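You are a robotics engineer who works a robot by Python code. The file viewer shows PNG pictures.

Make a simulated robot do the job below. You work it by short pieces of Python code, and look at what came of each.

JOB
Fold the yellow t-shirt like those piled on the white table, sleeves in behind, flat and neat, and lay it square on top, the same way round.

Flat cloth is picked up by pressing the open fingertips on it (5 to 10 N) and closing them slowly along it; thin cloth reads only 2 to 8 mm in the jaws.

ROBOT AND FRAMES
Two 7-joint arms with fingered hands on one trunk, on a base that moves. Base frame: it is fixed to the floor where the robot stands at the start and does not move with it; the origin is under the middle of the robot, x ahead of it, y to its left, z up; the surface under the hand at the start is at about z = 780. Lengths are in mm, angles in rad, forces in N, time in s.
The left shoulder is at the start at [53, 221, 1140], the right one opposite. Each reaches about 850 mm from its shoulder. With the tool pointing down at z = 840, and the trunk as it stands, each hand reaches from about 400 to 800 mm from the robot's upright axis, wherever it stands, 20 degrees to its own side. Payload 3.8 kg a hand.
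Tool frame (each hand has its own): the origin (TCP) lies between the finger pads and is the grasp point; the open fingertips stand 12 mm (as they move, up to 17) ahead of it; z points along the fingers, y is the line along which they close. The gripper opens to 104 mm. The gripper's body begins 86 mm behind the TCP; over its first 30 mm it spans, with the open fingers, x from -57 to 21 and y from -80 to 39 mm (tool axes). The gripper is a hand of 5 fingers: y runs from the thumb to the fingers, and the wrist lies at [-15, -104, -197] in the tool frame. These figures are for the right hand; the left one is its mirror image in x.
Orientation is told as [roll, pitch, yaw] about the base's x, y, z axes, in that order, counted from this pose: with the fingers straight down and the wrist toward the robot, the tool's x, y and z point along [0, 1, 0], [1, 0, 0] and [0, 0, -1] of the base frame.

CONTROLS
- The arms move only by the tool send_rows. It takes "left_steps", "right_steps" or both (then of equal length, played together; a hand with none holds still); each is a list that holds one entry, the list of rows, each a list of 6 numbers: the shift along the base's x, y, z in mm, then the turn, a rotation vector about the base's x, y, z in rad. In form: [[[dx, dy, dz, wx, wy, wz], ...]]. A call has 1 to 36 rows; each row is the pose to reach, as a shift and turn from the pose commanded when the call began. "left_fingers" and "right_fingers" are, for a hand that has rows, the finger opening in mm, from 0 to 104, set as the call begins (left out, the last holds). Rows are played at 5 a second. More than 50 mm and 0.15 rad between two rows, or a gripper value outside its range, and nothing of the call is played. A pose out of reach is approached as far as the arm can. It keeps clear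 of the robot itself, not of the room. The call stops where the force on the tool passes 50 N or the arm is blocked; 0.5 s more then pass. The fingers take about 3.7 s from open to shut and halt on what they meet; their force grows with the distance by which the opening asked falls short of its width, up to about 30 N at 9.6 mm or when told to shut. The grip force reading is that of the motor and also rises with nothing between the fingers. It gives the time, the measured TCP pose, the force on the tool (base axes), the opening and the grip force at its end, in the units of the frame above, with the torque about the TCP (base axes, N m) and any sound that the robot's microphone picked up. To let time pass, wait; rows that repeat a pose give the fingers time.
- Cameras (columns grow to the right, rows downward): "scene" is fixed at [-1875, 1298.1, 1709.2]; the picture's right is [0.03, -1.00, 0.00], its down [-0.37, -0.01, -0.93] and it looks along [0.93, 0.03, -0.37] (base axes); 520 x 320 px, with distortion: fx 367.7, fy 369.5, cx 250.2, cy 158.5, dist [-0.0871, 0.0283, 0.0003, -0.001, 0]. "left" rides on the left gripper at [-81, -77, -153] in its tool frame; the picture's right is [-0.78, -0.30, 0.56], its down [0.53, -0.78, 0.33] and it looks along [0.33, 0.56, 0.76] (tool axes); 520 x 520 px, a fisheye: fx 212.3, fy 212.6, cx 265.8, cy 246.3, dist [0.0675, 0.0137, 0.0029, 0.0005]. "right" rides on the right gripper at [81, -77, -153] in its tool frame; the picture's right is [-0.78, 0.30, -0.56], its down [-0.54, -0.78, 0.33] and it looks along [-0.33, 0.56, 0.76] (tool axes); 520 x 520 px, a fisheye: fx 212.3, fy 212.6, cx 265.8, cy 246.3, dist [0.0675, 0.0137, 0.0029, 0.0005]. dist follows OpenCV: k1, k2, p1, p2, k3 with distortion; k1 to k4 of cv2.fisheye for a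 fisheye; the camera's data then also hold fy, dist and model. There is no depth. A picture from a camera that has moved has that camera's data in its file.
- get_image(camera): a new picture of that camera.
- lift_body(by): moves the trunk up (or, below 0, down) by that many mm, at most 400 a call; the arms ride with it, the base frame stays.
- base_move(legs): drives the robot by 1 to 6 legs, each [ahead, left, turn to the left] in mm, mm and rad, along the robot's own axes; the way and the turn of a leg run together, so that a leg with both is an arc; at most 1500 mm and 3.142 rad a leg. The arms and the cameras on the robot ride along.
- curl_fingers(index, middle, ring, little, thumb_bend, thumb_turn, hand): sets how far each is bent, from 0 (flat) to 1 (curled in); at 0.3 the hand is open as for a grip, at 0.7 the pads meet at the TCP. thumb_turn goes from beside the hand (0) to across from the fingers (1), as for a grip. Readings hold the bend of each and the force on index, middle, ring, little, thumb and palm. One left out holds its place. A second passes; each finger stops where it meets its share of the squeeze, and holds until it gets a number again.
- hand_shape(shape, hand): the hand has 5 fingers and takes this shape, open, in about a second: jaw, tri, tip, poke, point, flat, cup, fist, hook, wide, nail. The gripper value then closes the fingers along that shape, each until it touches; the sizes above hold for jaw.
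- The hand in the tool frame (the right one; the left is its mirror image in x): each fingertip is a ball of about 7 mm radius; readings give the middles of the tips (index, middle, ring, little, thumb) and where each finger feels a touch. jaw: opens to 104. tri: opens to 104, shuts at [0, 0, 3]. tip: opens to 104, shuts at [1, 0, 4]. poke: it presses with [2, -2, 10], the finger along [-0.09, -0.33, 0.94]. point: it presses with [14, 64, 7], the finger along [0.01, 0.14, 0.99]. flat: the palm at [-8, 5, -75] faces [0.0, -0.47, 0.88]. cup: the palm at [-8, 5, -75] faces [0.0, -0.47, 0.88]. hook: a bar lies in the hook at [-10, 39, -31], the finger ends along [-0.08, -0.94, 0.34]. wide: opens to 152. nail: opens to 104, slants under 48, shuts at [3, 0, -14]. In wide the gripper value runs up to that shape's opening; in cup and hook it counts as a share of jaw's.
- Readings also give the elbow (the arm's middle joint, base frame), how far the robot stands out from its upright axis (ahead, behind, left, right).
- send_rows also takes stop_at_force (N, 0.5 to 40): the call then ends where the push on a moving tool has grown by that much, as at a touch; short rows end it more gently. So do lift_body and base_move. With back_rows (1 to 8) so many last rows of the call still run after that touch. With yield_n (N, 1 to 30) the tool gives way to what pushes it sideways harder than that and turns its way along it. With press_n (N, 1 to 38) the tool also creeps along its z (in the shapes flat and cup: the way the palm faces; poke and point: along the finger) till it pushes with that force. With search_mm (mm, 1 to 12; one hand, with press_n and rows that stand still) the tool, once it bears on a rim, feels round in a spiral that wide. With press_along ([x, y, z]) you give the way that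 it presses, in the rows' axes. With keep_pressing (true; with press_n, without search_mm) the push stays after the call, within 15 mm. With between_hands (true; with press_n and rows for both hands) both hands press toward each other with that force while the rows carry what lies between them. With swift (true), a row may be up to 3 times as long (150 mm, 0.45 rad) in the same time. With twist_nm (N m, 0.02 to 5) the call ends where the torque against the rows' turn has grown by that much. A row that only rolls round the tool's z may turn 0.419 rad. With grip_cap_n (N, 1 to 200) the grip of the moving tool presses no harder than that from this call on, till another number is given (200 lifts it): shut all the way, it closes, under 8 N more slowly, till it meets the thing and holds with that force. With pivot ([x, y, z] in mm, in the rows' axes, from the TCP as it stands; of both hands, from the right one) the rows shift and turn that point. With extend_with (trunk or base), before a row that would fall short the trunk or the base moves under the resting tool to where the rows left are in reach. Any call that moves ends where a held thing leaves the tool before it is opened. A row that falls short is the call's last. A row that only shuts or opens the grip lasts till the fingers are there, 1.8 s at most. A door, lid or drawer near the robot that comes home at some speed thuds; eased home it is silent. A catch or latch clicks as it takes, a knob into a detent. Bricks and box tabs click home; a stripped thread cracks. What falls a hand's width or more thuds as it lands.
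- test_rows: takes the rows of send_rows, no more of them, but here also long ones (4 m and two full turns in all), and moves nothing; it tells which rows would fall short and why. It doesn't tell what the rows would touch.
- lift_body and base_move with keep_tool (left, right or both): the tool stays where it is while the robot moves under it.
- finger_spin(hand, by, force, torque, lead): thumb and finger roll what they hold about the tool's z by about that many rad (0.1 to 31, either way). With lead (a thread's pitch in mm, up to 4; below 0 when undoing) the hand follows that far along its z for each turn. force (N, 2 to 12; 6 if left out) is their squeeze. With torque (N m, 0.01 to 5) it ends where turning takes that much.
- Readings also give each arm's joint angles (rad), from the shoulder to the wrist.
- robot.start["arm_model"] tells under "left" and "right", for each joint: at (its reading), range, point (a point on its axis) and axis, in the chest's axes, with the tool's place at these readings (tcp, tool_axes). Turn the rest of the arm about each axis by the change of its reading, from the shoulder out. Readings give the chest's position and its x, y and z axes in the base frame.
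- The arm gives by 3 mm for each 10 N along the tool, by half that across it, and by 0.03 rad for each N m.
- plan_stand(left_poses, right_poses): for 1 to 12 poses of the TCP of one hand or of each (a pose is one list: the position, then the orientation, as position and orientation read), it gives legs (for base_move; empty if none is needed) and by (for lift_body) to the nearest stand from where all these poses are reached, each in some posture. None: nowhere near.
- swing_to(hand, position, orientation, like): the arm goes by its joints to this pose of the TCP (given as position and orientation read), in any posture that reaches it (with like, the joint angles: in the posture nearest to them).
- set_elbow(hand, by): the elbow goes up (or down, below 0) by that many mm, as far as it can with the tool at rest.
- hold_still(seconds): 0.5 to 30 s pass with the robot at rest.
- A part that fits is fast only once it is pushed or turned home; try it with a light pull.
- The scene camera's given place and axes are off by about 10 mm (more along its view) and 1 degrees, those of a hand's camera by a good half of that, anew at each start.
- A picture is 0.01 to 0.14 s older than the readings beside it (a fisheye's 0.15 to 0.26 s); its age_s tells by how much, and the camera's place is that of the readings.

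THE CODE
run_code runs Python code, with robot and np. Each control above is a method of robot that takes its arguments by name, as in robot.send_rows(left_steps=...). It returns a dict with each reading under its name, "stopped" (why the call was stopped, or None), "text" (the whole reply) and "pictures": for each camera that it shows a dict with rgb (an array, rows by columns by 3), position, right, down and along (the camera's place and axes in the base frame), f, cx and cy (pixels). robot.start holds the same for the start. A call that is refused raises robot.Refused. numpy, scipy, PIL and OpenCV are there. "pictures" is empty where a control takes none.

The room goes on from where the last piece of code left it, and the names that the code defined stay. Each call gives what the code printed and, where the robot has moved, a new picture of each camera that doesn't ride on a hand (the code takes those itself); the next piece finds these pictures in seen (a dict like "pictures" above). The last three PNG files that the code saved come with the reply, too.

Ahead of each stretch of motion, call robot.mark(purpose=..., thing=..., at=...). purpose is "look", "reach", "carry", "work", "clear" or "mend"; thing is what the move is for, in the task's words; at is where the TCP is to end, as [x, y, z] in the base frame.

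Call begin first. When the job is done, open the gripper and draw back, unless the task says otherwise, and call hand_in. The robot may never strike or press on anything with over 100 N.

Request:
begin()

```text
The code runs in /workdir/runs/start0.
clock: 0.0
left_position: [443.1, 240.5, 1052.4]
left_orientation: [0.0, 0.0, -0.009]
left_wrist_force: [0.0, 0.0, 0.0]
left_wrist_torque: [0.0, 0.0, 0.0]
left_gripper_width: 103.6
left_finger_force: 0.0
left_shape: jaw
left_bend: [0.3, 0.3, 0.3, 0.3, 0.3, 0.97]
left_finger forces: [0.0, 0.1, 0.0, 0.1, 0.0, 0.1]
left_fingertips: [[-5.4, 58.3, 2.9], [11.4, 59.3, 4.1], [28.6, 60.1, 0.2], [43.2, 57.2, -19.1], [-0.6, -59.0, 2.2]]
left_joint angles: [0.85, 0.789, -0.157, 2.302, 0.904, -2.009, 0.658]
left_elbow: [209.9, 425.2, 999.0]
right_position: [484.7, -122.5, 1041.1]
right_orientation: [-0.002, 0.005, 0.007]
right_wrist_force: [0.0, 0.0, 0.0]
right_wrist_torque: [0.0, 0.0, 0.0]
right_gripper_width: 103.6
right_finger_force: 0.1
right_shape: jaw
right_bend: [0.3, 0.3, 0.3, 0.3, 0.3, 0.97]
right_finger forces: [0.0, 0.1, 0.1, 0.0, 0.0, 0.0]
right_fingertips: [[5.3, 58.5, 2.9], [-11.3, 59.2, 4.1], [-28.2, 58.6, -0.2], [-43.4, 56.5, -18.9], [-0.8, -58.9, 2.1]]
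right_joint angles: [1.133, 0.548, -0.609, 2.131, 0.719, -2.005, 0.86]
right_elbow: [280.9, -359.2, 1017.1]
trunk travel left (down, up): [-218.0, 238.0]
robot x, y, heading: [-2.0, 1.1, -0.004]
stands out: [560.0, 390.0, 500.0, 430.0]
chest position: [13.5, 0.0, 1145.3]
chest axes: [[0.9888, 0.0, -0.1491], [0.0, 1.0, 0.0], [0.1491, 0.0, 0.9888]]
at 0 s; pictures: scene
```

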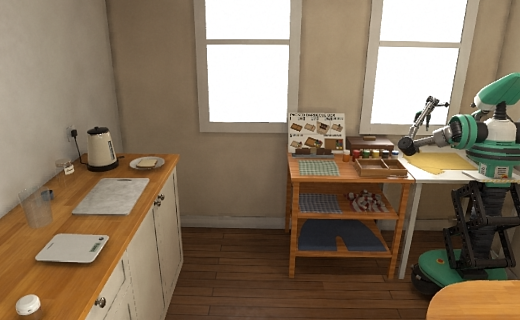

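```python
from PIL import Image
import cv2, os, json
print(robot.start.keys())
print(robot.start['arm_model'])
def save(p,name,scale=2):
    im=Image.fromarray(np.asarray(p['rgb']).astype(np.uint8))
    im=im.resize((im.width*scale,im.height*scale),Image.LANCZOS)
    im.save(name)
P={}
for c in ['left','right','scene']:
    r=robot.get_image(camera=c)
    P[c]=r['pictures'][c]
    print({k:v for k,v in P[c].items() if k!='rgb'})
save(P['left'],'l0.png');save(P['right'],'r0.png')
im=Image.fromarray(P['scene']['rgb']).crop((360,70,520,230)).resize((960,960),Image.LANCZOS);im.save('s0.png')
```

```text
dict_keys(['stopped', 'text', 'clock', 'left_position', 'left_orientation', 'left_wrist_force', 'left_wrist_torque', 'left_gripper_width', 'left_finger_force', 'left_shape', 'left_bend', 'left_finger forces', 'left_fingertips', 'left_joint angles', 'left_elbow', 'right_position', 'right_orientation', 'right_wrist_force', 'right_wrist_torque', 'right_gripper_width', 'right_finger_force', 'right_shape', 'right_bend', 'right_finger forces', 'right_fingertips', 'right_joint angles', 'right_elbow', 'trunk travel left (down, up)', 'robot x, y, heading', 'stands out', 'chest position', 'chest axes', 'pictures', 'arm_model'])
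{'left': {'at': [0.8491, 0.78959, -0.15778, 2.30279, 0.90426, -2.00887, 0.65781], 'range': [[-1.15192, 2.96706], [-0.40143, 2.56563], [-2.56563, 2.56563], [0.03491, 2.51327], [-2.86234, 2.86234], [-2.00713, 2.00713], [-3.00197, 3.00197]], 'point': [[39.7, 152.0, 0.2], [39.7, 221.1, 0.2], [86.0, 283.3, -40.5], [215.8, 425.1, -115.8], [262.4, 380.1, -28.1], [305.7, 255.9, 152.0], [345.0, 255.7, 113.5]], 'axis': [[0.0, -1.0, 0.0], [0.6604, 0.0, 0.7509], [-0.5287, -0.7101, 0.465], [0.4228, -0.6954, -0.5811], [-0.194, 0.5569, -0.8076], [-0.4343, -0.7869, -0.4383], [-0.7143, 0.0044, 0.6999]], 'slides': [False, False, False, False, False, False, False], 'tcp': [438.3, 240.2, -27.4], 'tool_axes': [[0.0081, 1.0, 0.002], [0.9888, -0.0083, 0.1492], [0.1493, 0.0008, -0.9888]]}, 'right': {'at': [1.13307, 0.54891, -0.60895, 2.1314, 0.71908, -2.00521, 0.86027], 'range': [[-1.15192, 2.96706], [-0.40143, 2.56563], [-2.56563, 2.56563], [0.03491, 2.51327], [-2.86234, 2.86234], [-2.00713, 2.00713], [-3.00197, 3.00197]], 'point': [[39.7, -152.1, 0.2], [39.7, -221.1, 0.2], [107.4, -266.8, -31.5], [283.6, -359.1, -87.1], [324.5, -292.0, -11.5], [349.6, -137.9, 147.8], [388.6, -137.8, 109.1]], 'axis': [[0.0, -1.0, 0.0], [-0.4237, 0.0, -0.9058], [0.7728, -0.5217, -0.3615], [-0.1452, -0.6998, 0.6994], [0.1124, 0.6907, 0.7144], [0.5381, -0.6467, 0.5405], [0.7104, 0.0029, -0.7038]], 'slides': [False, False, False, False, False, False, False], 'tcp': [481.2, -122.5, -32.4], 'tool_axes': [[-0.0072, 1.0, -0.0031], [0.9896, 0.0076, 0.1438], [0.1438, -0.0021, -0.9896]]}}
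{'position': array([ 365.9,  160.3, 1204.9]), 'right': array([-0.3016, -0.7731, -0.5581]), 'down': array([-0.7731,  0.5408, -0.3314]), 'along': array([ 0.5581,  0.3314, -0.7607]), 'f': 212.3, 'cx': 265.8, 'cy': 246.3, 'fy': 212.6, 'dist': array([0.0675, 0.0137, 0.0029, 0.0005]), 'model': 'fisheye', 'age_s': 0.204}
{'position': array([ 408.6,  -40.9, 1193.5]), 'right': array([ 0.3061, -0.7728,  0.556 ]), 'down': array([-0.7739, -0.542 , -0.3274]), 'along': array([ 0.5544, -0.3301, -0.7639]), 'f': 212.3, 'cx': 265.8, 'cy': 246.3, 'fy': 212.6, 'dist': array([0.0675, 0.0137, 0.0029, 0.0005]), 'model': 'fisheye', 'age_s': 0.184}
{'position': array([-1875. ,  1298.1,  1709.2]), 'right': array([ 0.0274, -0.9996,  0.    ]), 'down': array([-0.3715, -0.0102, -0.9284]), 'along': array([ 0.928 ,  0.0254, -0.3717]), 'f': 367.7, 'cx': 250.2, 'cy': 158.5, 'fy': 369.5, 'dist': array([-0.0871,  0.0283,  0.0003, -0.001 ,  0.    ]), 'model': 'radial', 'age_s': 0.028}
at 0 s; pictures: l0.png, r0.png, s0.png
```

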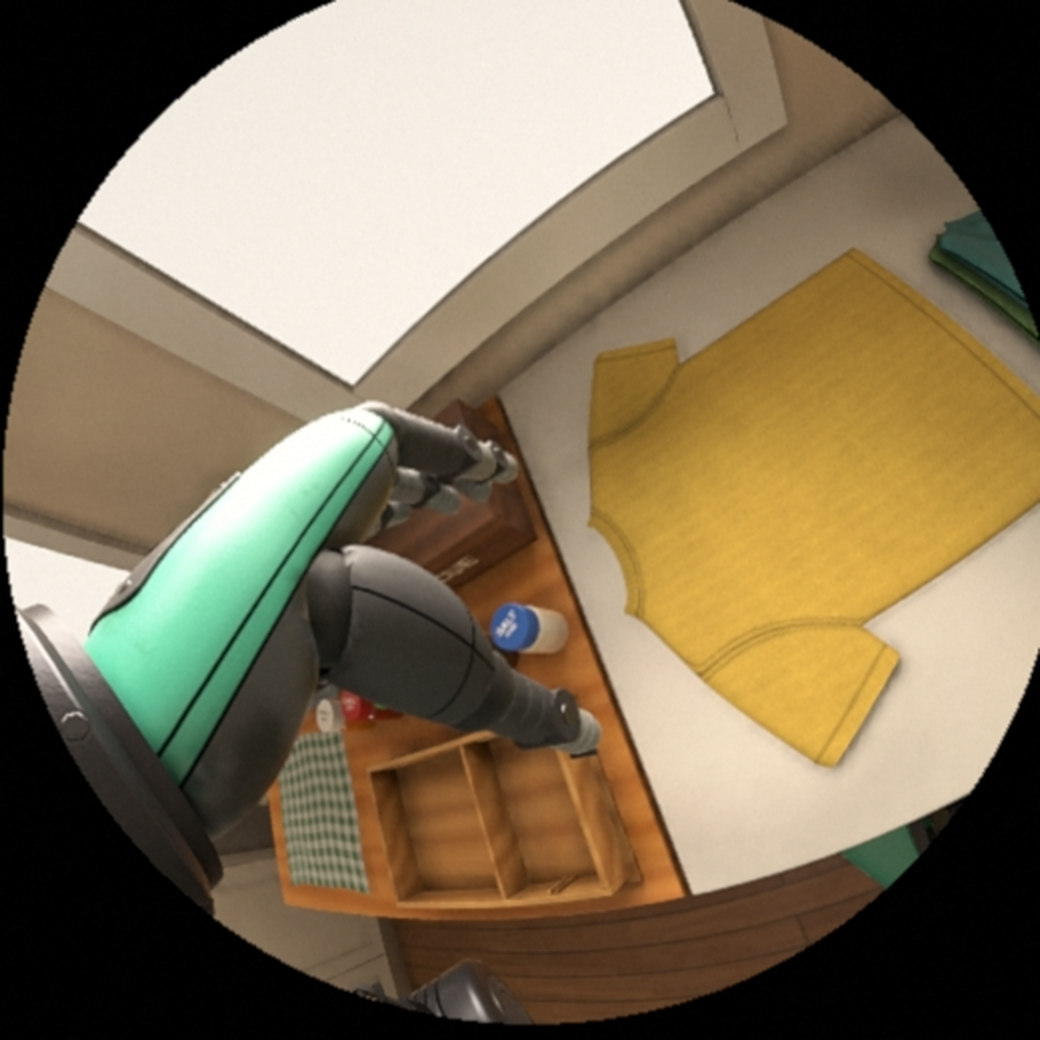

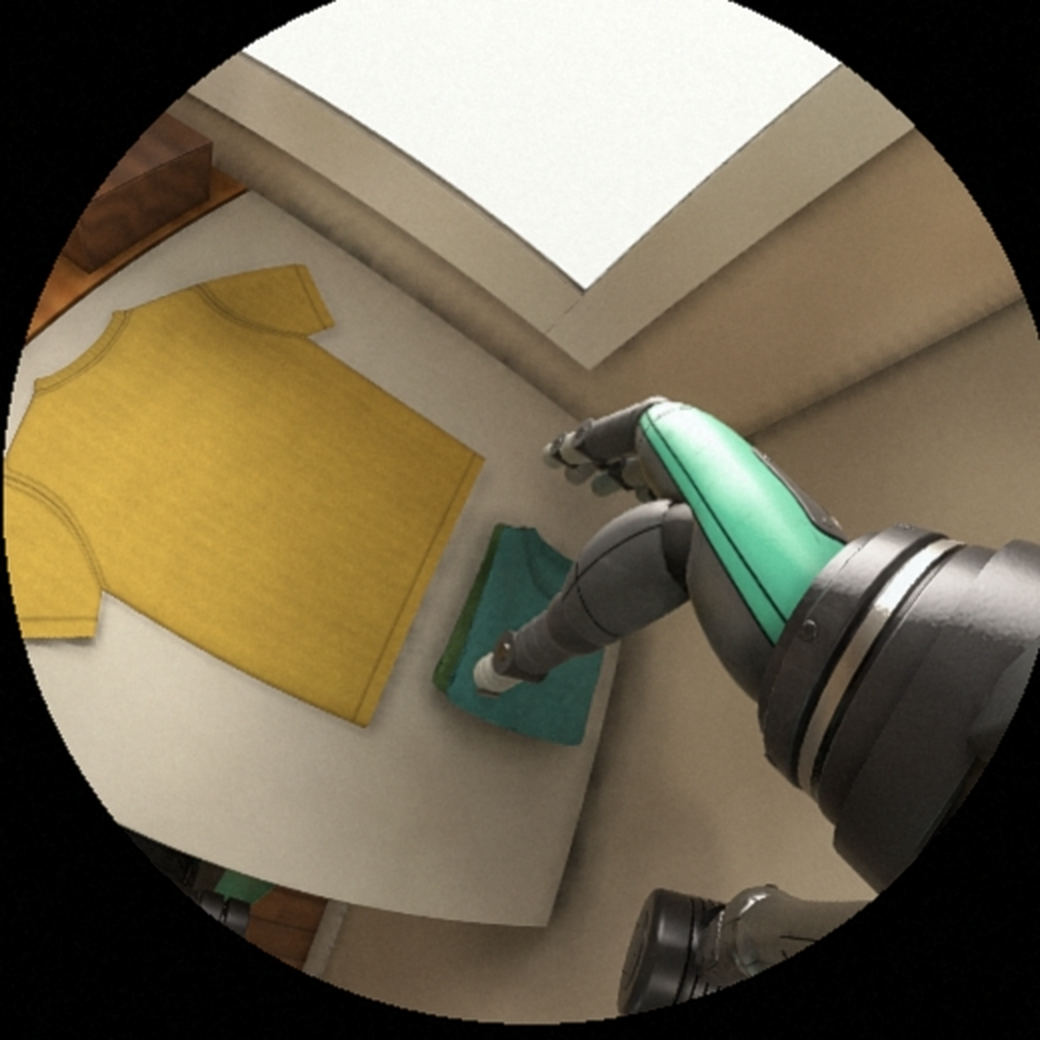

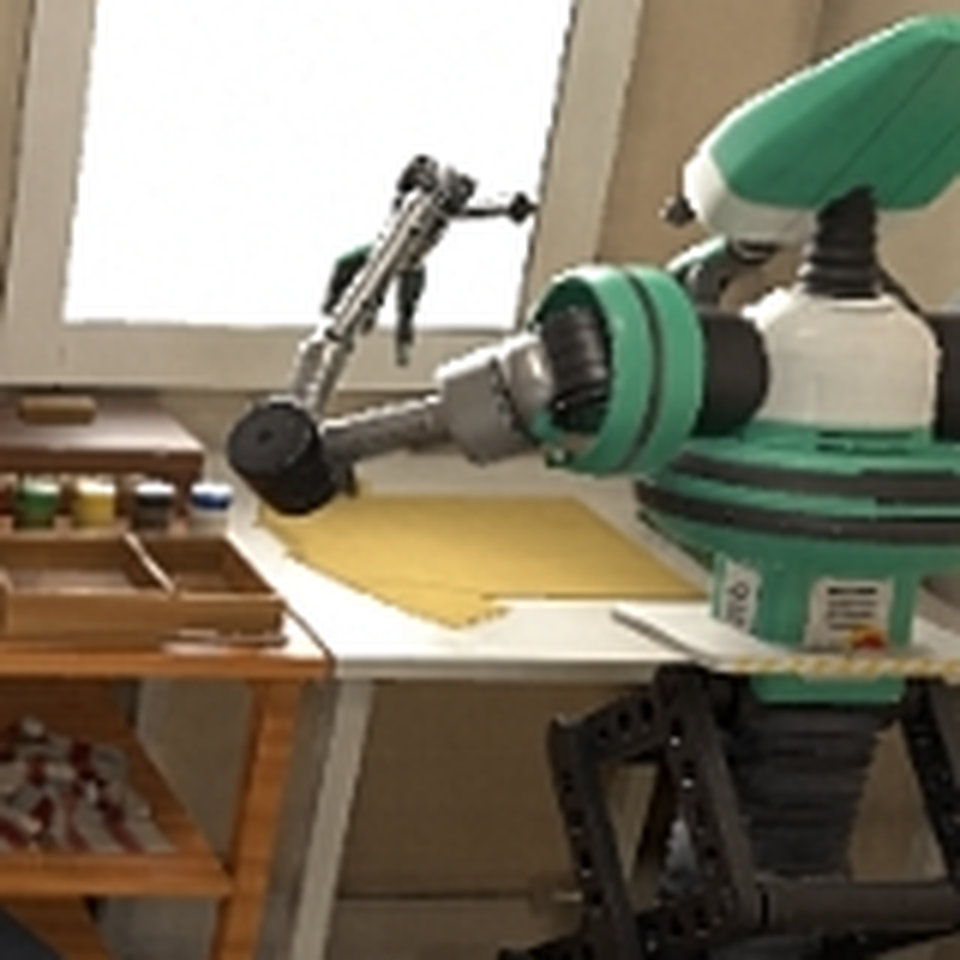

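```python
from PIL import ImageDraw
def proj(p,X):
    X=np.asarray(X,float); d=X-p['position']
    x=d@p['right'];y=d@p['down'];z=d@p['along']
    k=p['dist']
    if p.get('model')=='fisheye':
        r=np.hypot(x,y)+1e-9; th=np.arctan2(r,z)
        td=th*(1+k[0]*th**2+k[1]*th**4+k[2]*th**6+k[3]*th**8)
        return np.stack([p['cx']+p['f']*td*x/r,p['cy']+p['fy']*td*y/r],-1)
    a=x/z;b=y/z;r2=a*a+b*b
    s=1+k[0]*r2+k[1]*r2**2+k[4]*r2**3
    return np.stack([p['cx']+p['f']*(a*s+2*k[2]*a*b+k[3]*(r2+2*a*a)),p['cy']+p['fy']*(b*s+k[2]*(r2+2*b*b)+2*k[3]*a*b)],-1)
def ray(p,u,v):
    K=np.array([[p['f'],0,p['cx']],[0,p['fy'],p['cy']],[0,0,1.]])
    if p.get('model')=='fisheye':
        a=(u-p['cx'])/p['f'];b=(v-p['cy'])/p['fy'];td=np.hypot(a,b)+1e-12;k=p['dist'];th=td
        for i in range(30):
            f=th*(1+k[0]*th**2+k[1]*th**4+k[2]*th**6+k[3]*th**8)-td
            th-=f/(1+3*k[0]*th**2+5*k[1]*th**4+7*k[2]*th**6+9*k[3]*th**8)
        d=np.array([np.sin(th)*a/td,np.sin(th)*b/td,np.cos(th)])
    else:
        q=cv2.undistortPoints(np.array([[[u,v]]],float),K,np.array(p['dist']))[0,0];d=np.array([q[0],q[1],1.])
    D=d[0]*p['right']+d[1]*p['down']+d[2]*p['along']
    return D/np.linalg.norm(D)
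def hit(p,u,v,z=780):
    D=ray(p,u,v);return p['position']+D*(z-p['position'][2])/D[2]
def tri(lst):
    A=np.zeros((3,3));b=np.zeros(3)
    for p,u,v in lst:
        D=ray(p,u,v);M=np.eye(3)-np.outer(D,D);A+=M;b+=M@p['position']
    X=np.linalg.solve(A,b)
    return X,[round(float(np.linalg.norm(np.cross(X-p['position'],ray(p,u,v)))),1) for p,u,v in lst]
def ortho(p,z=780,xr=(200,1000),yr=(-650,450),s=1.0,grid=True,name=None,step=50):
    xs=xr[1]-np.arange(int((xr[1]-xr[0])*s))/s; ys=yr[1]-np.arange(int((yr[1]-yr[0])*s))/s
    Y,X=np.meshgrid(ys,xs)
    uv=proj(p,np.stack([X,Y,np.full_like(X,z)],-1)).astype(np.float32)
    o=cv2.remap(np.asarray(p['rgb']).astype(np.uint8),uv[...,0],uv[...,1],cv2.INTER_CUBIC)
    im=Image.fromarray(o)
    if grid:
        d=ImageDraw.Draw(im,'RGBA')
        for x in range(int(np.ceil(xr[0]/step)*step),xr[1]+1,step):
            r=(xr[1]-x)*s; d.line([(0,r),(im.width,r)],fill=(0,0,255,60 if x%100 else 100)); d.text((2,r),str(x),fill=(255,0,0,255))
        for y in range(int(np.ceil(yr[0]/step)*step),yr[1]+1,step):
            c=(yr[1]-y)*s; d.line([(c,0),(c,im.height)],fill=(0,0,255,60 if y%100 else 100)); d.text((c+2,2),str(y),fill=(255,0,0,255))
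    if name: im.save(name)
    return im
ortho(P['left'],name='ol.png');ortho(P['right'],name='or.png')
L,R_=P['left'],P['right']
for n,a,b in [('hem far',(853,249),(485,458)),('sleeve far top',(598,353),(303,264)),('sleeve far low',(674,338),(334,325)),('neck far',(588,523),(114,312)),('neck near',(627,612),(35,381)),('pit near',(864,624),(104,591)),('sleeve near low',(899,657),(95,637)),('table far corner',(499,396),(249,190))]:
    print(n,tri([(L,a[0]/2-.25,a[1]/2-.25),(R_,b[0]/2-.25,b[1]/2-.25)]),hit(L,a[0]/2,a[1]/2).round(),hit(R_,b[0]/2,b[1]/2).round())
```

```text
hem far (array([ 660.44120413, -128.5404737 ,  840.53376505]), [5.2, 5.2]) [ 701. -174.  780.] [ 711. -145.  780.]
sleeve far top (array([767.26468642, 171.35446784, 816.51570573]), [4.3, 4.3]) [810. 173. 780.] [795. 188. 780.]
sleeve far low (array([715.86995057,  87.40265381, 816.17499399]), [1.3, 1.3]) [749.  81. 780.] [743.  98. 780.]
neck far (array([592.80620905, 291.71112027, 781.16601705]), [1.8, 1.8]) [594. 292. 780.] [591. 291. 780.]
neck near (array([485.08663762, 297.13293759, 770.553334  ]), [2.6, 2.6]) [479. 293. 780.] [486. 290. 780.]
pit near (array([369.10669036, 100.80316191, 785.49406863]), [10.0, 10.0]) [358.  99. 780.] [379. 103. 780.]
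sleeve near low (array([331.49021269,  88.5250459 , 779.52713007]), [12.1, 12.1]) [319.  87. 780.] [344.  88. 780.]
table far corner (array([843.3322164 , 328.26309374, 796.37393112]), [5.7, 5.7]) [870. 337. 780.] [852. 337. 780.]
at 0 s; pictures: ol.png, or.png
```

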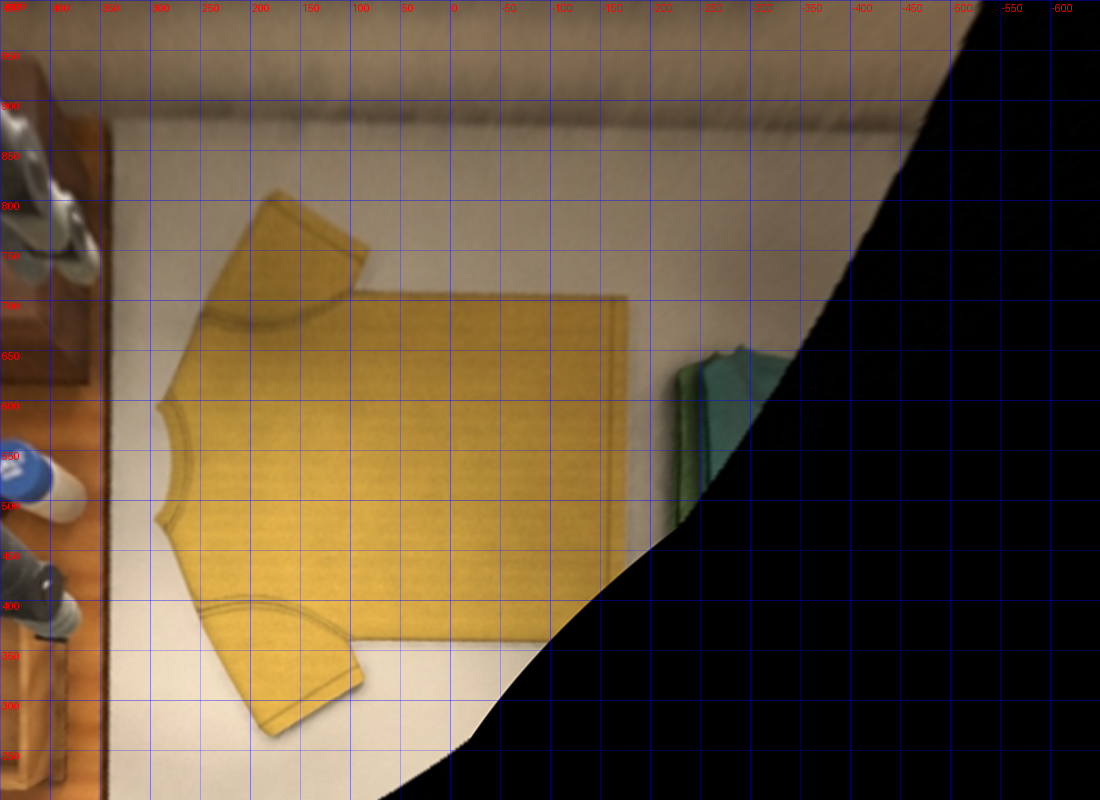

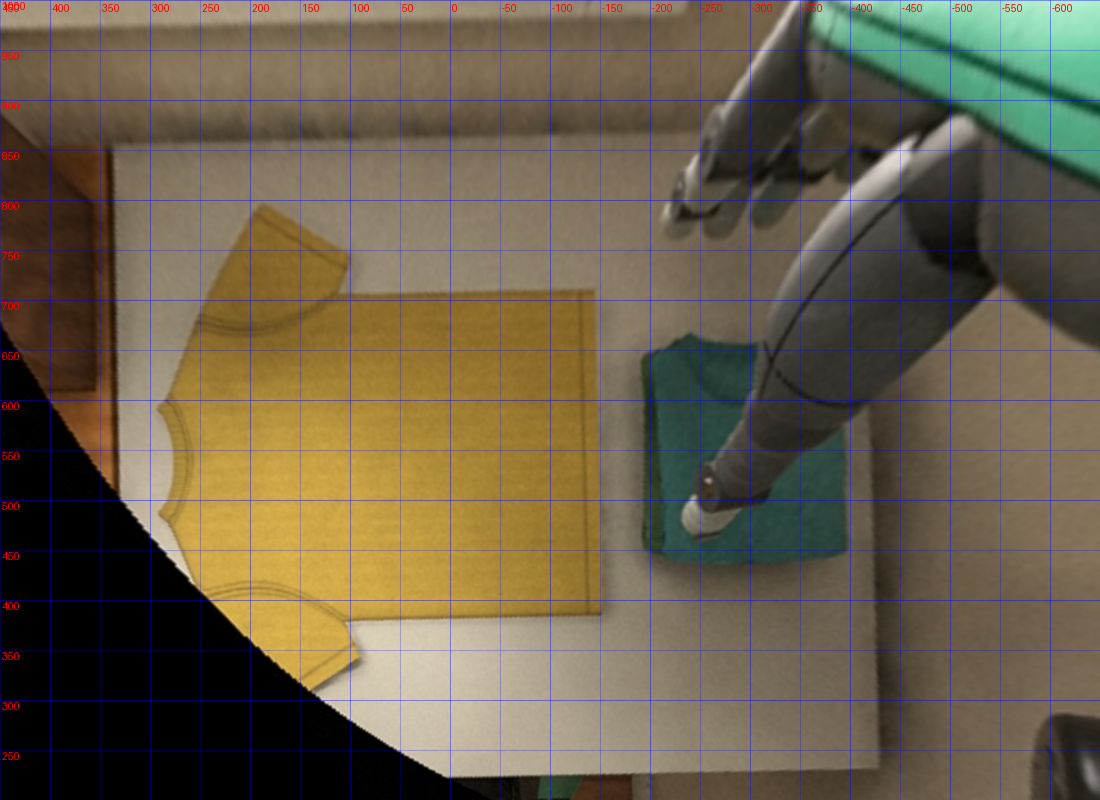

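```python
def crop(p,box,s,name,gamma=1.0):
    a=np.asarray(p['rgb']).astype(np.float32)/255
    a=(a**gamma*255).astype(np.uint8)
    im=Image.fromarray(a).crop(box);im=im.resize((im.width*s,im.height*s),Image.BICUBIC);im.save(name);return im
def avg(cam,n=6):
    ps=[robot.get_image(camera=cam)['pictures'][cam] for i in range(n)]
    p=dict(ps[-1]);p['rgb']=np.mean([q['rgb'].astype(float) for q in ps],0).round().astype(np.uint8);return p
L0=avg('left');R0=avg('right')
crop(R0,(200,245,320,385),7,'a.png',0.6)
crop(L0,(430,80,520,190),8,'b.png',0.6)
crop(L0,(280,230,360,330),8,'c.png',1.0)
```

```text
at 0 s; pictures: a.png, b.png, c.png
```

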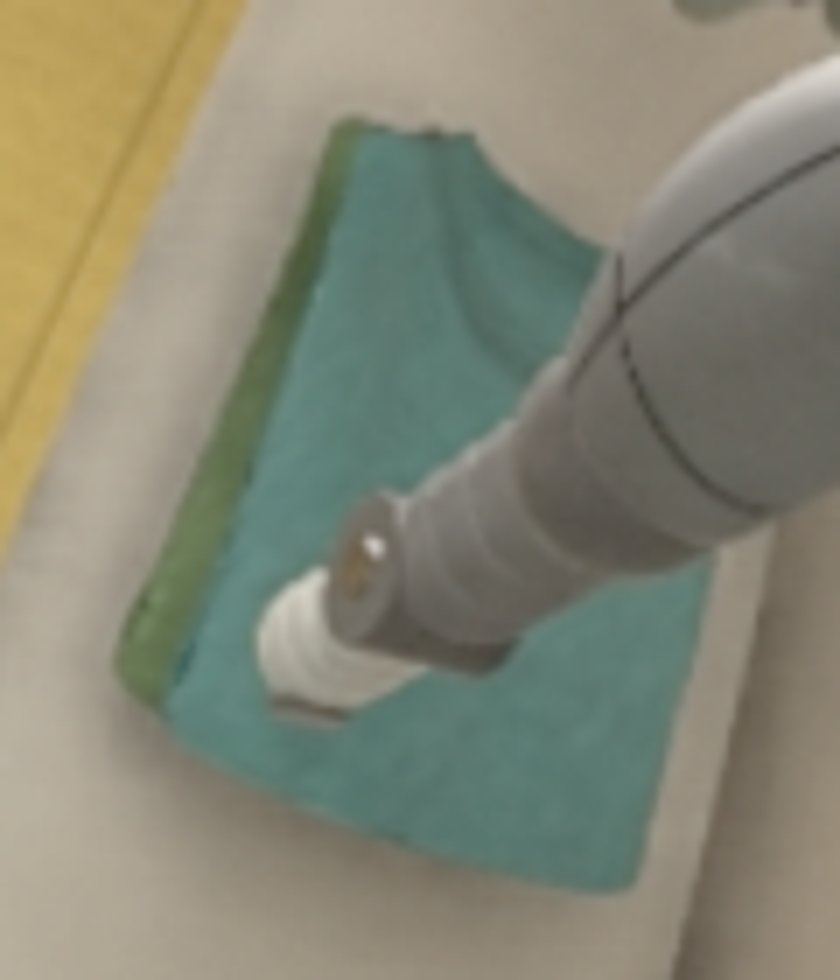

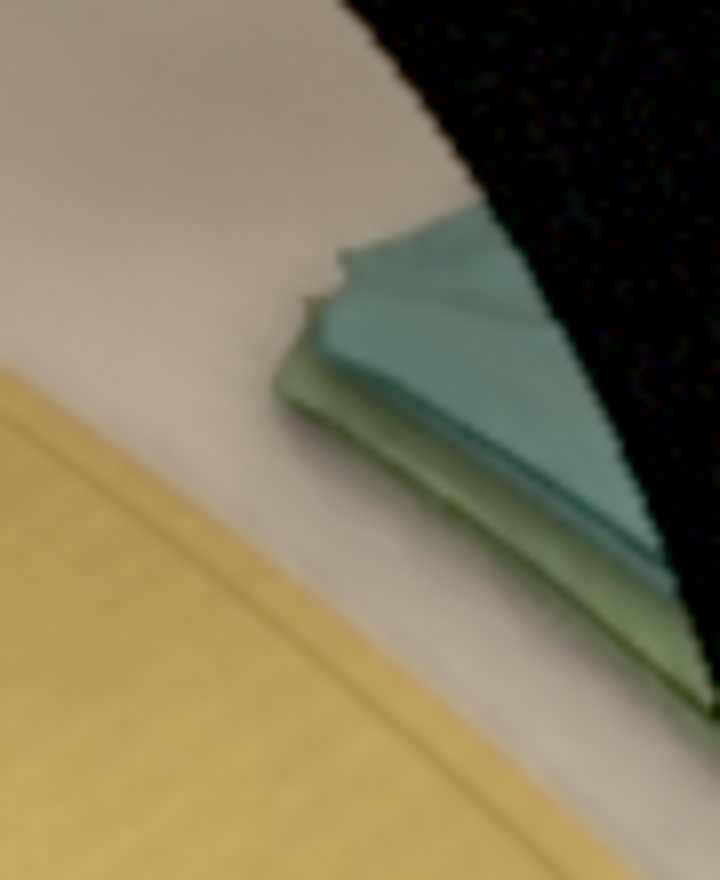

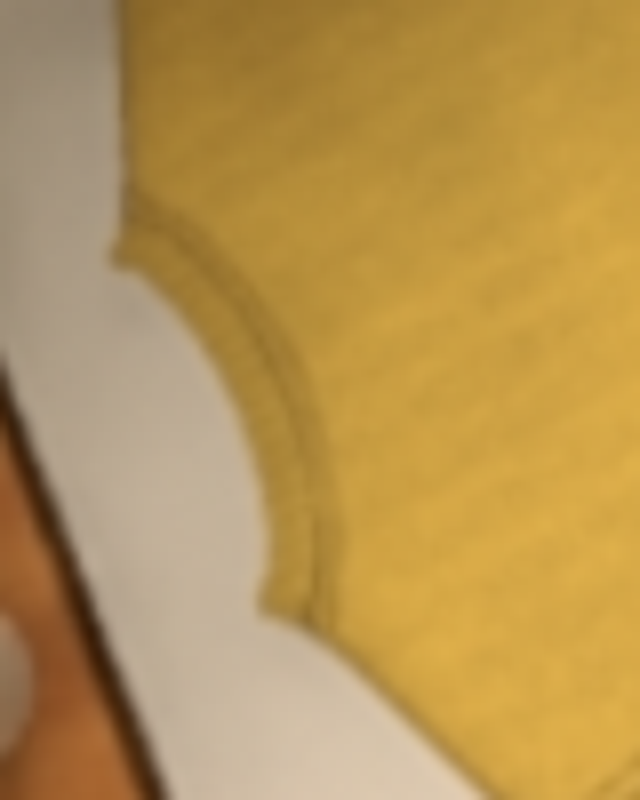

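```python
from scipy.spatial.transform import Rotation as Rot
R0m=np.array([[0,1,0],[1,0,0],[0,0,-1.]]).T
def Rtool(o): return Rot.from_euler('xyz',o).as_matrix()@R0m
st=robot.start
def tips_world(r,h):
    return np.array(r[h+'_position'])+np.array(r[h+'_fingertips'])@Rtool(r[h+'_orientation']).T
def overlay(p,pts,box,s,name,gamma=1):
    im=crop(p,box,s,name,gamma);d=ImageDraw.Draw(im)
    for u,v in proj(p,pts):
        x=(u+.5-box[0])*s;y=(v+.5-box[1])*s;d.ellipse([x-3,y-3,x+3,y+3],outline=(255,0,0))
    im.save(name);return im
a=overlay(L0,tips_world(st,'left'),(180,190,320,400),4,'a.png',.7)
b=overlay(R0,tips_world(st,'right'),(220,170,360,380),4,'b.png',.7)
im=Image.new('RGB',(1120,840));im.paste(a,(0,0));im.paste(b,(560,0));im.save('a.png')
ortho(L0,xr=(200,900),yr=(-300,400),s=1.6,name='ol.png');ortho(R0,xr=(200,900),yr=(-450,380),s=1.6,name='or.png')
os.remove('b.png')
```

```text
at 0 s; pictures: a.png, ol.png, or.png
```

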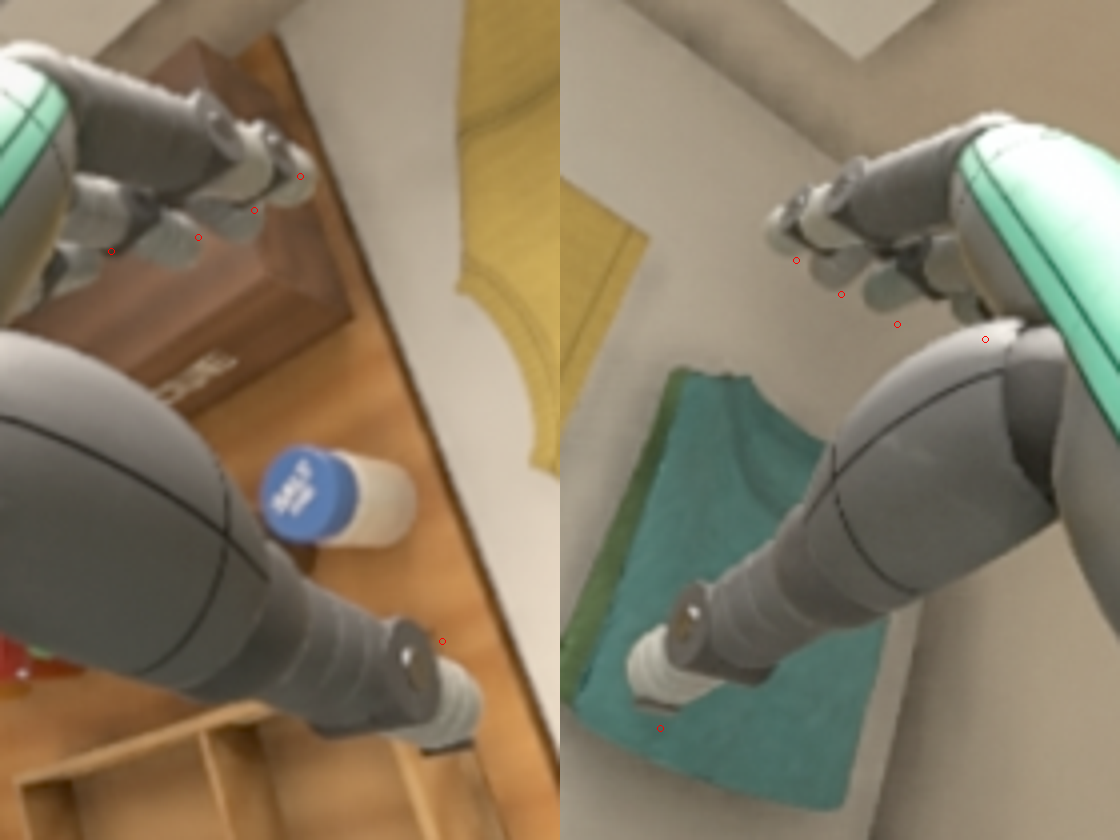

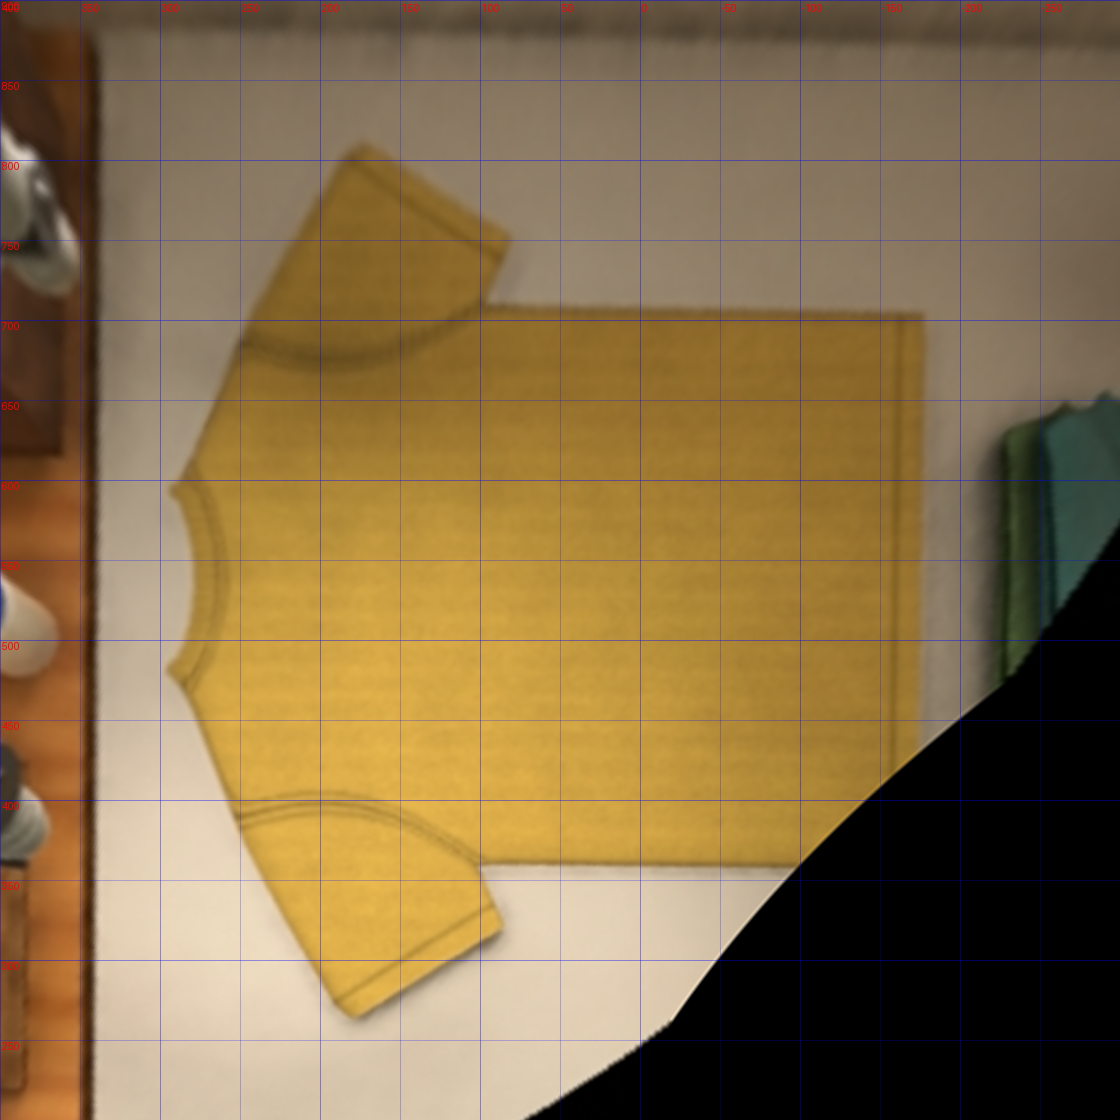

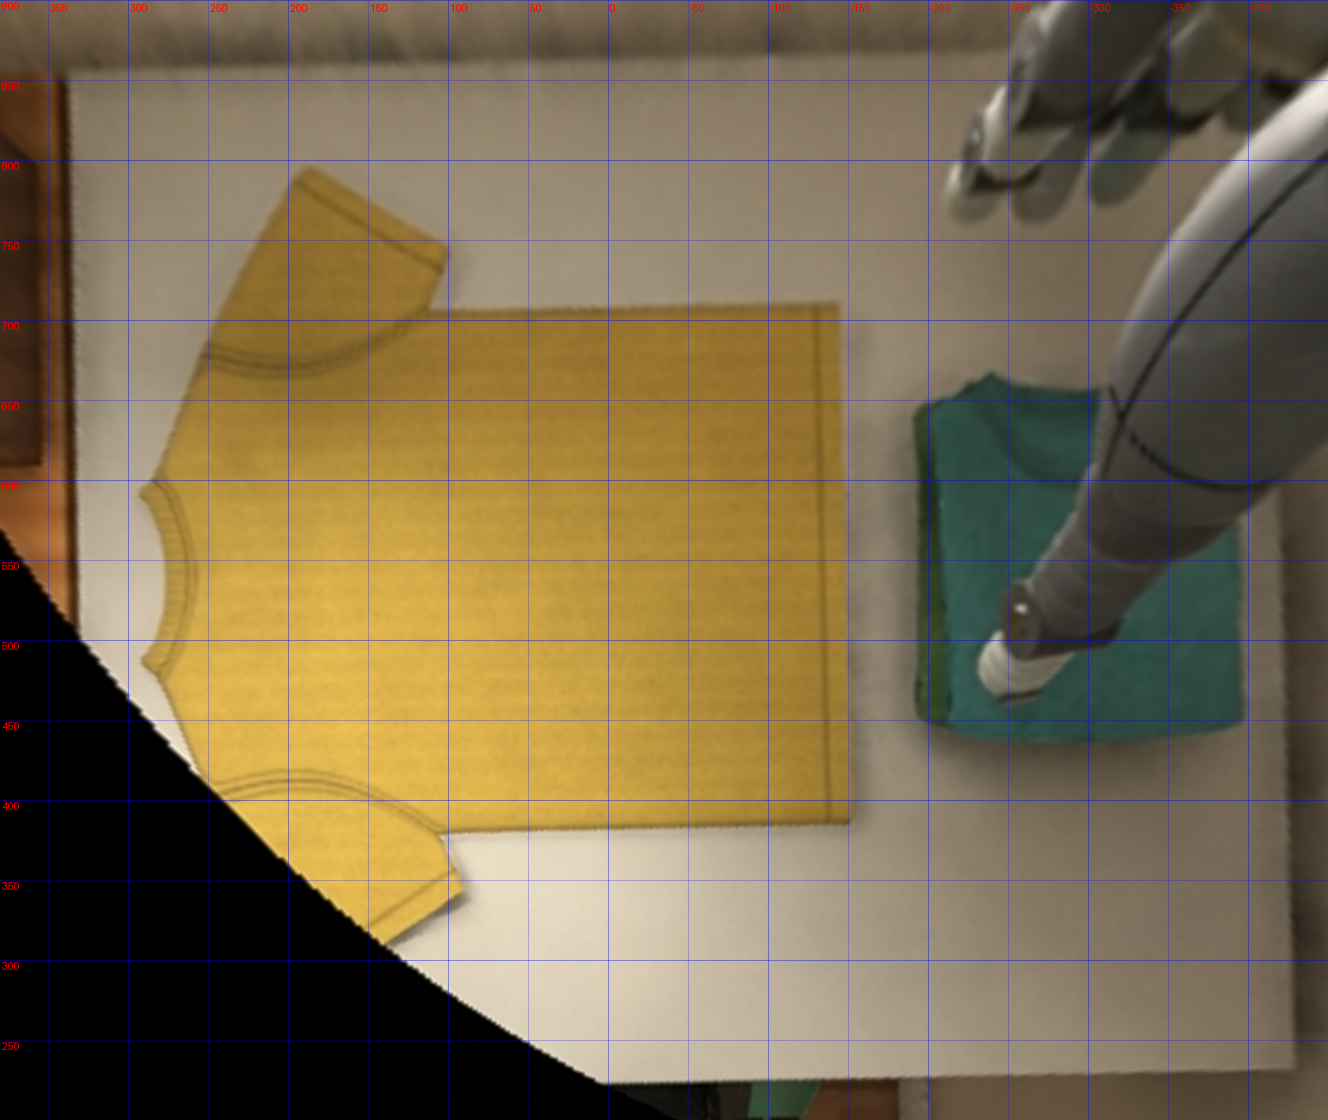

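```python
from scipy.optimize import least_squares
def oL(c,r): return proj(L0,[900-r/1.6,400-c/1.6,780])
def oR(c,r): return proj(R0,[900-r/1.6,380-c/1.6,780])
pairs={'hemF':((925,313),(839,302)),'slFt':((362,141),(309,165)),'slFl':((513,234),(450,247)),'pitF':((486,303),(430,311)),
'neckF':((168,491),(139,494)),'neckN':((166,670),(141,660)),'pitN':((481,862),(440,833)),'slNl':((503,930),(466,892)),'shF':((241,343),(203,353))}
names=list(pairs)
obs=[('L',n,oL(*pairs[n][0])) for n in names]+[('R',n,oR(*pairs[n][1])) for n in names]
obs+=[('R','hemN',oR(852,824)),('L','slNt',oL(353,1020)),('L','shN',oL(238,820))]
names+=['hemN','slNt','shN']
lines={'far':[('L',oL(120,28)),('L',oL(1000,43)),('R',oR(80,70)),('R',oR(950,53))],
'left':[('L',oL(101,60)),('L',oL(97,600)),('L',oL(94,1100)),('R',oR(69,90)),('R',oR(79,620))],
'near':[('R',oR(620,1083)),('R',oR(1290,1068)),('L',np.array([692/2-.25,894/2-.25])),('L',np.array([900/2-.25,827/2-.25]))],
'right':[('R',oR(1296,1060)),('R',oR(1280,520))]}
tipL=np.array([[293,182],[238,220],[178,245],[450,712]])/4+[180,190]-.5
tipR=(np.array([[789,232],[835,265],[886,292],[655,672]])-[560,0])/4+[220,170]-.5
def corr(p,Rt,x):
    q=dict(p);dR=Rt@Rot.from_rotvec(x[3:6]).as_matrix()@Rt.T
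    q['position']=p['position']+Rt@x[:3]
    for k in('right','down','along'):q[k]=dR@p[k]
    return q
RtL=Rtool(st['left_orientation']);RtR=Rtool(st['right_orientation'])
X0=np.array([hit(R0 if n not in('slNt','shN') else L0,*[o[2] for o in obs if o[1]==n and o[0]==('R' if n not in('slNt','shN') else 'L')][0])[:2] for n in names])
def res(x):
    C={'L':corr(L0,RtL,x[:6]),'R':corr(R0,RtR,x[6:12])};z=x[12];th=x[13];ed=x[14:18];dt=x[18:21];df=x[21:24];sy=x[24:26];X=x[26:].reshape(-1,2)
    r=[]
    for c,n,uv in obs: r+=list((proj(C[c],[*X[names.index(n)],z+2])-uv)/0.6)
    ex=np.array([np.cos(th),np.sin(th)]);ey=np.array([-ex[1],ex[0]])
    for i,(k,e) in enumerate([('far',ex),('left',ey),('near',ex),('right',ey)]):
        for c,uv in lines[k]: r.append((hit(C[c],*uv,z)[:2]@e-ed[i])/(3 if k=='far' else 1.5))
    for c,h,tp,Rt,m in(('L','left',tipL,RtL,[-1,1,1]),('R','right',tipR,RtR,[1,1,1])):
        W=tips_world(st,h)[[0,1,2,4]].copy();W[3]+=Rt@(dt*m);W[:3]+=Rt@(df*m)
        r+=list(((proj(C[c],W)-tp)/1.2).ravel())
    r+=list(dt/3)+list(df/1.5)
    sx=np.array([np.cos(sy[0]),np.sin(sy[0])]);syv=np.array([-sx[1],sx[0]])
    for a,b in(('hemF','hemN'),('slFt','slNt'),('slFl','slNl'),('pitF','pitN'),('neckF','neckN'),('shF','shN')):
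        A=X[names.index(a)];B=X[names.index(b)]
        r+=[((A+B)@sx/2-sy[1])/1.5,((A-B)@syv)/2.5]
    r+=list(x[:3]/6)+list(x[3:6]/.01)+list(x[6:9]/6)+list(x[9:12]/.01)+[(z-780)/8]
    return np.array(r)
x0=np.r_[np.zeros(12),780,0,865,337,220,-425,np.zeros(6),0,540,X0.ravel()]
sol=least_squares(res,x0,x_scale='jac');x=sol.x
np.set_printoptions(precision=3,suppress=True,linewidth=150)
print(sol.cost,x[:6],x[6:12],x[12:26])
cov=np.linalg.inv(sol.jac.T@sol.jac);print(np.sqrt(np.diag(cov))[:28])
for n,v in zip(names,x[26:].reshape(-1,2)):print(n,v.round(1))
CAL={'left':x[:6].copy(),'right':x[6:12].copy()};ZT=x[12]
Lc=corr(L0,RtL,CAL['left']);Rc=corr(R0,RtR,CAL['right'])
a=ortho(Lc,z=ZT,xr=(200,900),yr=(-450,380),s=1.4);b=ortho(Rc,z=ZT,xr=(200,900),yr=(-450,380),s=1.4)
Image.blend(a,b,.5).save('a.png')
print(res(x).round(1))
```

```text
20.141529996633974 [ 3.618 15.528 14.793  0.01  -0.001 -0.015] [ -0.113 -12.053  -7.924  -0.005   0.005   0.018] [ 786.997    0.004  858.682  332.262  213.774 -423.814    0.74    -0.953    0.883   -0.493    0.005   -0.405    0.003  537.053]
[1.749 1.992 2.241 0.004 0.004 0.005 1.758 2.084 2.239 0.004 0.003 0.004 6.164 0.004 7.24  4.53  3.01  6.745 1.8   1.803 2.644 1.25  1.362 1.404
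 0.005 3.285 5.178 3.091]
hemF [ 699.7 -148.5]
slFt [793.6 182.4]
slFl [740.1  94. ]
pitF [700.4 108.2]
neckF [588.6 293.1]
neckN [484.1 293.1]
pitN [373.1 106.6]
slNl [334.5  92. ]
shF [676.  251.3]
hemN [ 373.5 -149.7]
slNt [279.3 180.2]
shN [396.5 249.8]
[-0.4 -0.1  0.   0.1  0.   0.8  0.4  0.3  0.1  0.1  0.1 -0.  -0.1  1.  -0.  -0.7  0.  -0.2  0.2  0.1  0.2  0.1  0.6  0.1  0.2 -0.4 -0.  -0.2 -0.
  0.   0.9 -0.3 -0.8  0.4 -0.1  0.1  0.1 -0.2 -0.1  0.  -0.1  0.1  0.7 -0.3  0.6 -0.9  0.2  0.4  0.3 -0.3 -0.5  0.1  0.6  0.  -0.8 -0.2  0.2 -0.9
 -0.4  0.  -0.7 -0.3  0.1  0.4  0.1 -0.4  0.4 -0.9  0.3 -0.4  0.5  0.6 -0.2  0.2 -0.3  0.3 -0.3  0.  -0.3 -0.6  0.  -0.   0.2  0.4  0.2  0.   0.2
  0.2 -0.1  0.   0.2  0.6  2.6  2.5  1.  -0.1 -1.5 -0.  -2.  -1.3 -0.5  0.5  1.8  0.9]
at 0 s; pictures: a.png
```

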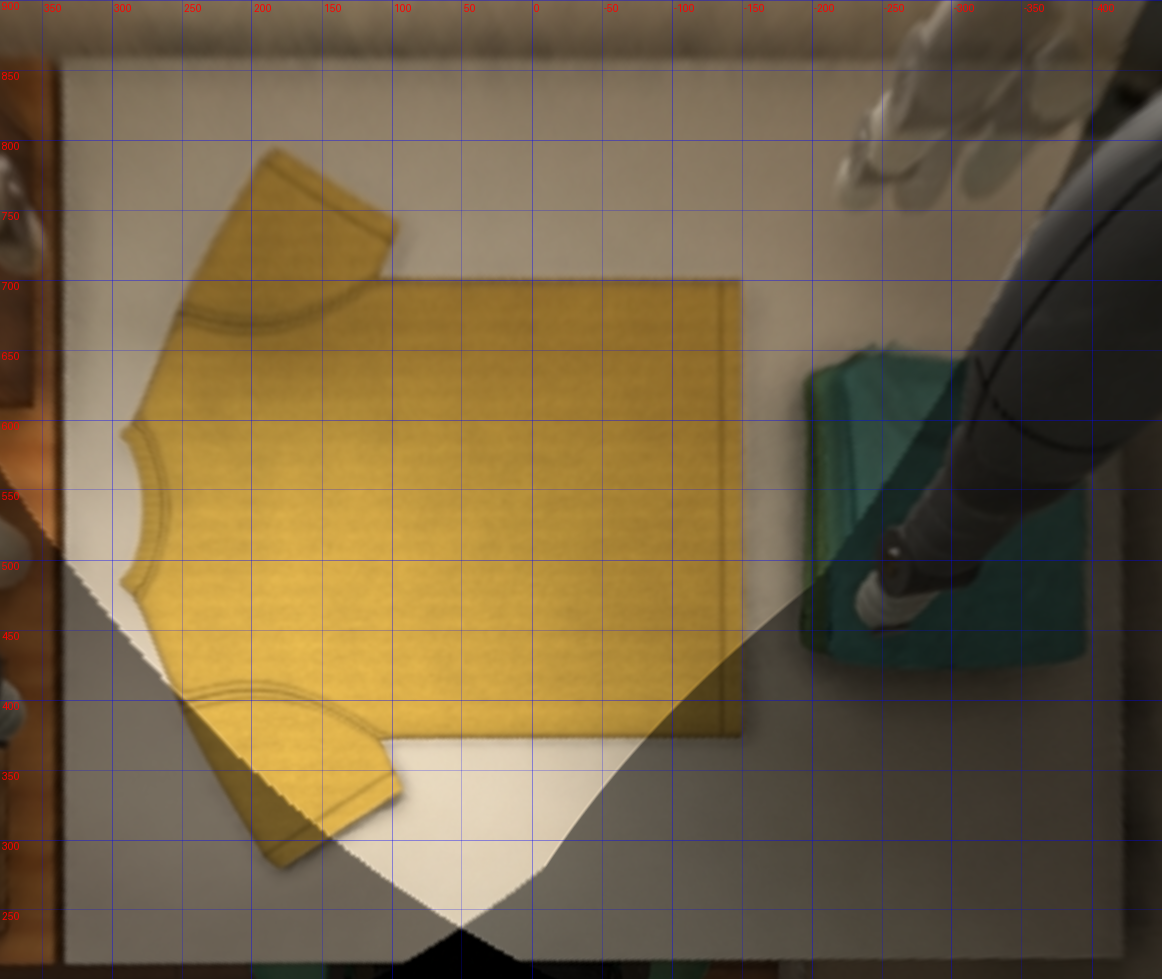

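```python
fl=lambda a:np.array(a)/8+[430,80]-.5
fr=lambda a:np.array(a)/7+[200,245]-.5
for n,a,b in [('teal tip',(342,252),(472,133)),('green tip',(305,298),(436,128)),('green corner',(277,390),(338,122)),('teal corner',(315,340),(362,130))]:
    print(n,tri([(Lc,*fl(a)),(Rc,*fr(b))]))
q=dict(Rc);q['rgb']=((Rc['rgb']/255.)**.6*255).astype(np.uint8)
ortho(q,z=ZT+22,xr=(380,700),yr=(-450,-130),s=3,name='a.png',step=20)
for h in('left','right'):
    print(robot.plan_stand(**{h+'_poses':[[x,y,800,0,0,0] for x,y in([(300,180),(780,180),(640,180)] if h=='left' else [(380,-120),(700,-120)])]}))
```

```text
teal tip (array([ 638.571, -230.369,  812.97 ]), [0.2, 0.2])
green tip (array([ 643.976, -225.316,  795.661]), [0.4, 0.4])
green corner (array([ 625.184, -191.262,  795.8  ]), [0.0, 0.0])
teal corner (array([ 615.028, -190.92 ,  819.596]), [1.0, 1.0])
{'stopped': None, 'text': 'legs: [[0.0, -75.0, 0.0], [0.0, 0.0, -1.047]]\nby: 0.0', 'legs': [[0.0, -75.0, 0.0], [0.0, 0.0, -1.047]], 'by': 0.0, 'pictures': {}}
{'stopped': None, 'text': 'legs: [[0.0, -75.0, 0.0], [0.0, 0.0, 0.262]]\nby: 0.0', 'legs': [[0.0, -75.0, 0.0], [0.0, 0.0, 0.262]], 'by': 0.0, 'pictures': {}}
at 0 s; pictures: scene, a.png
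```

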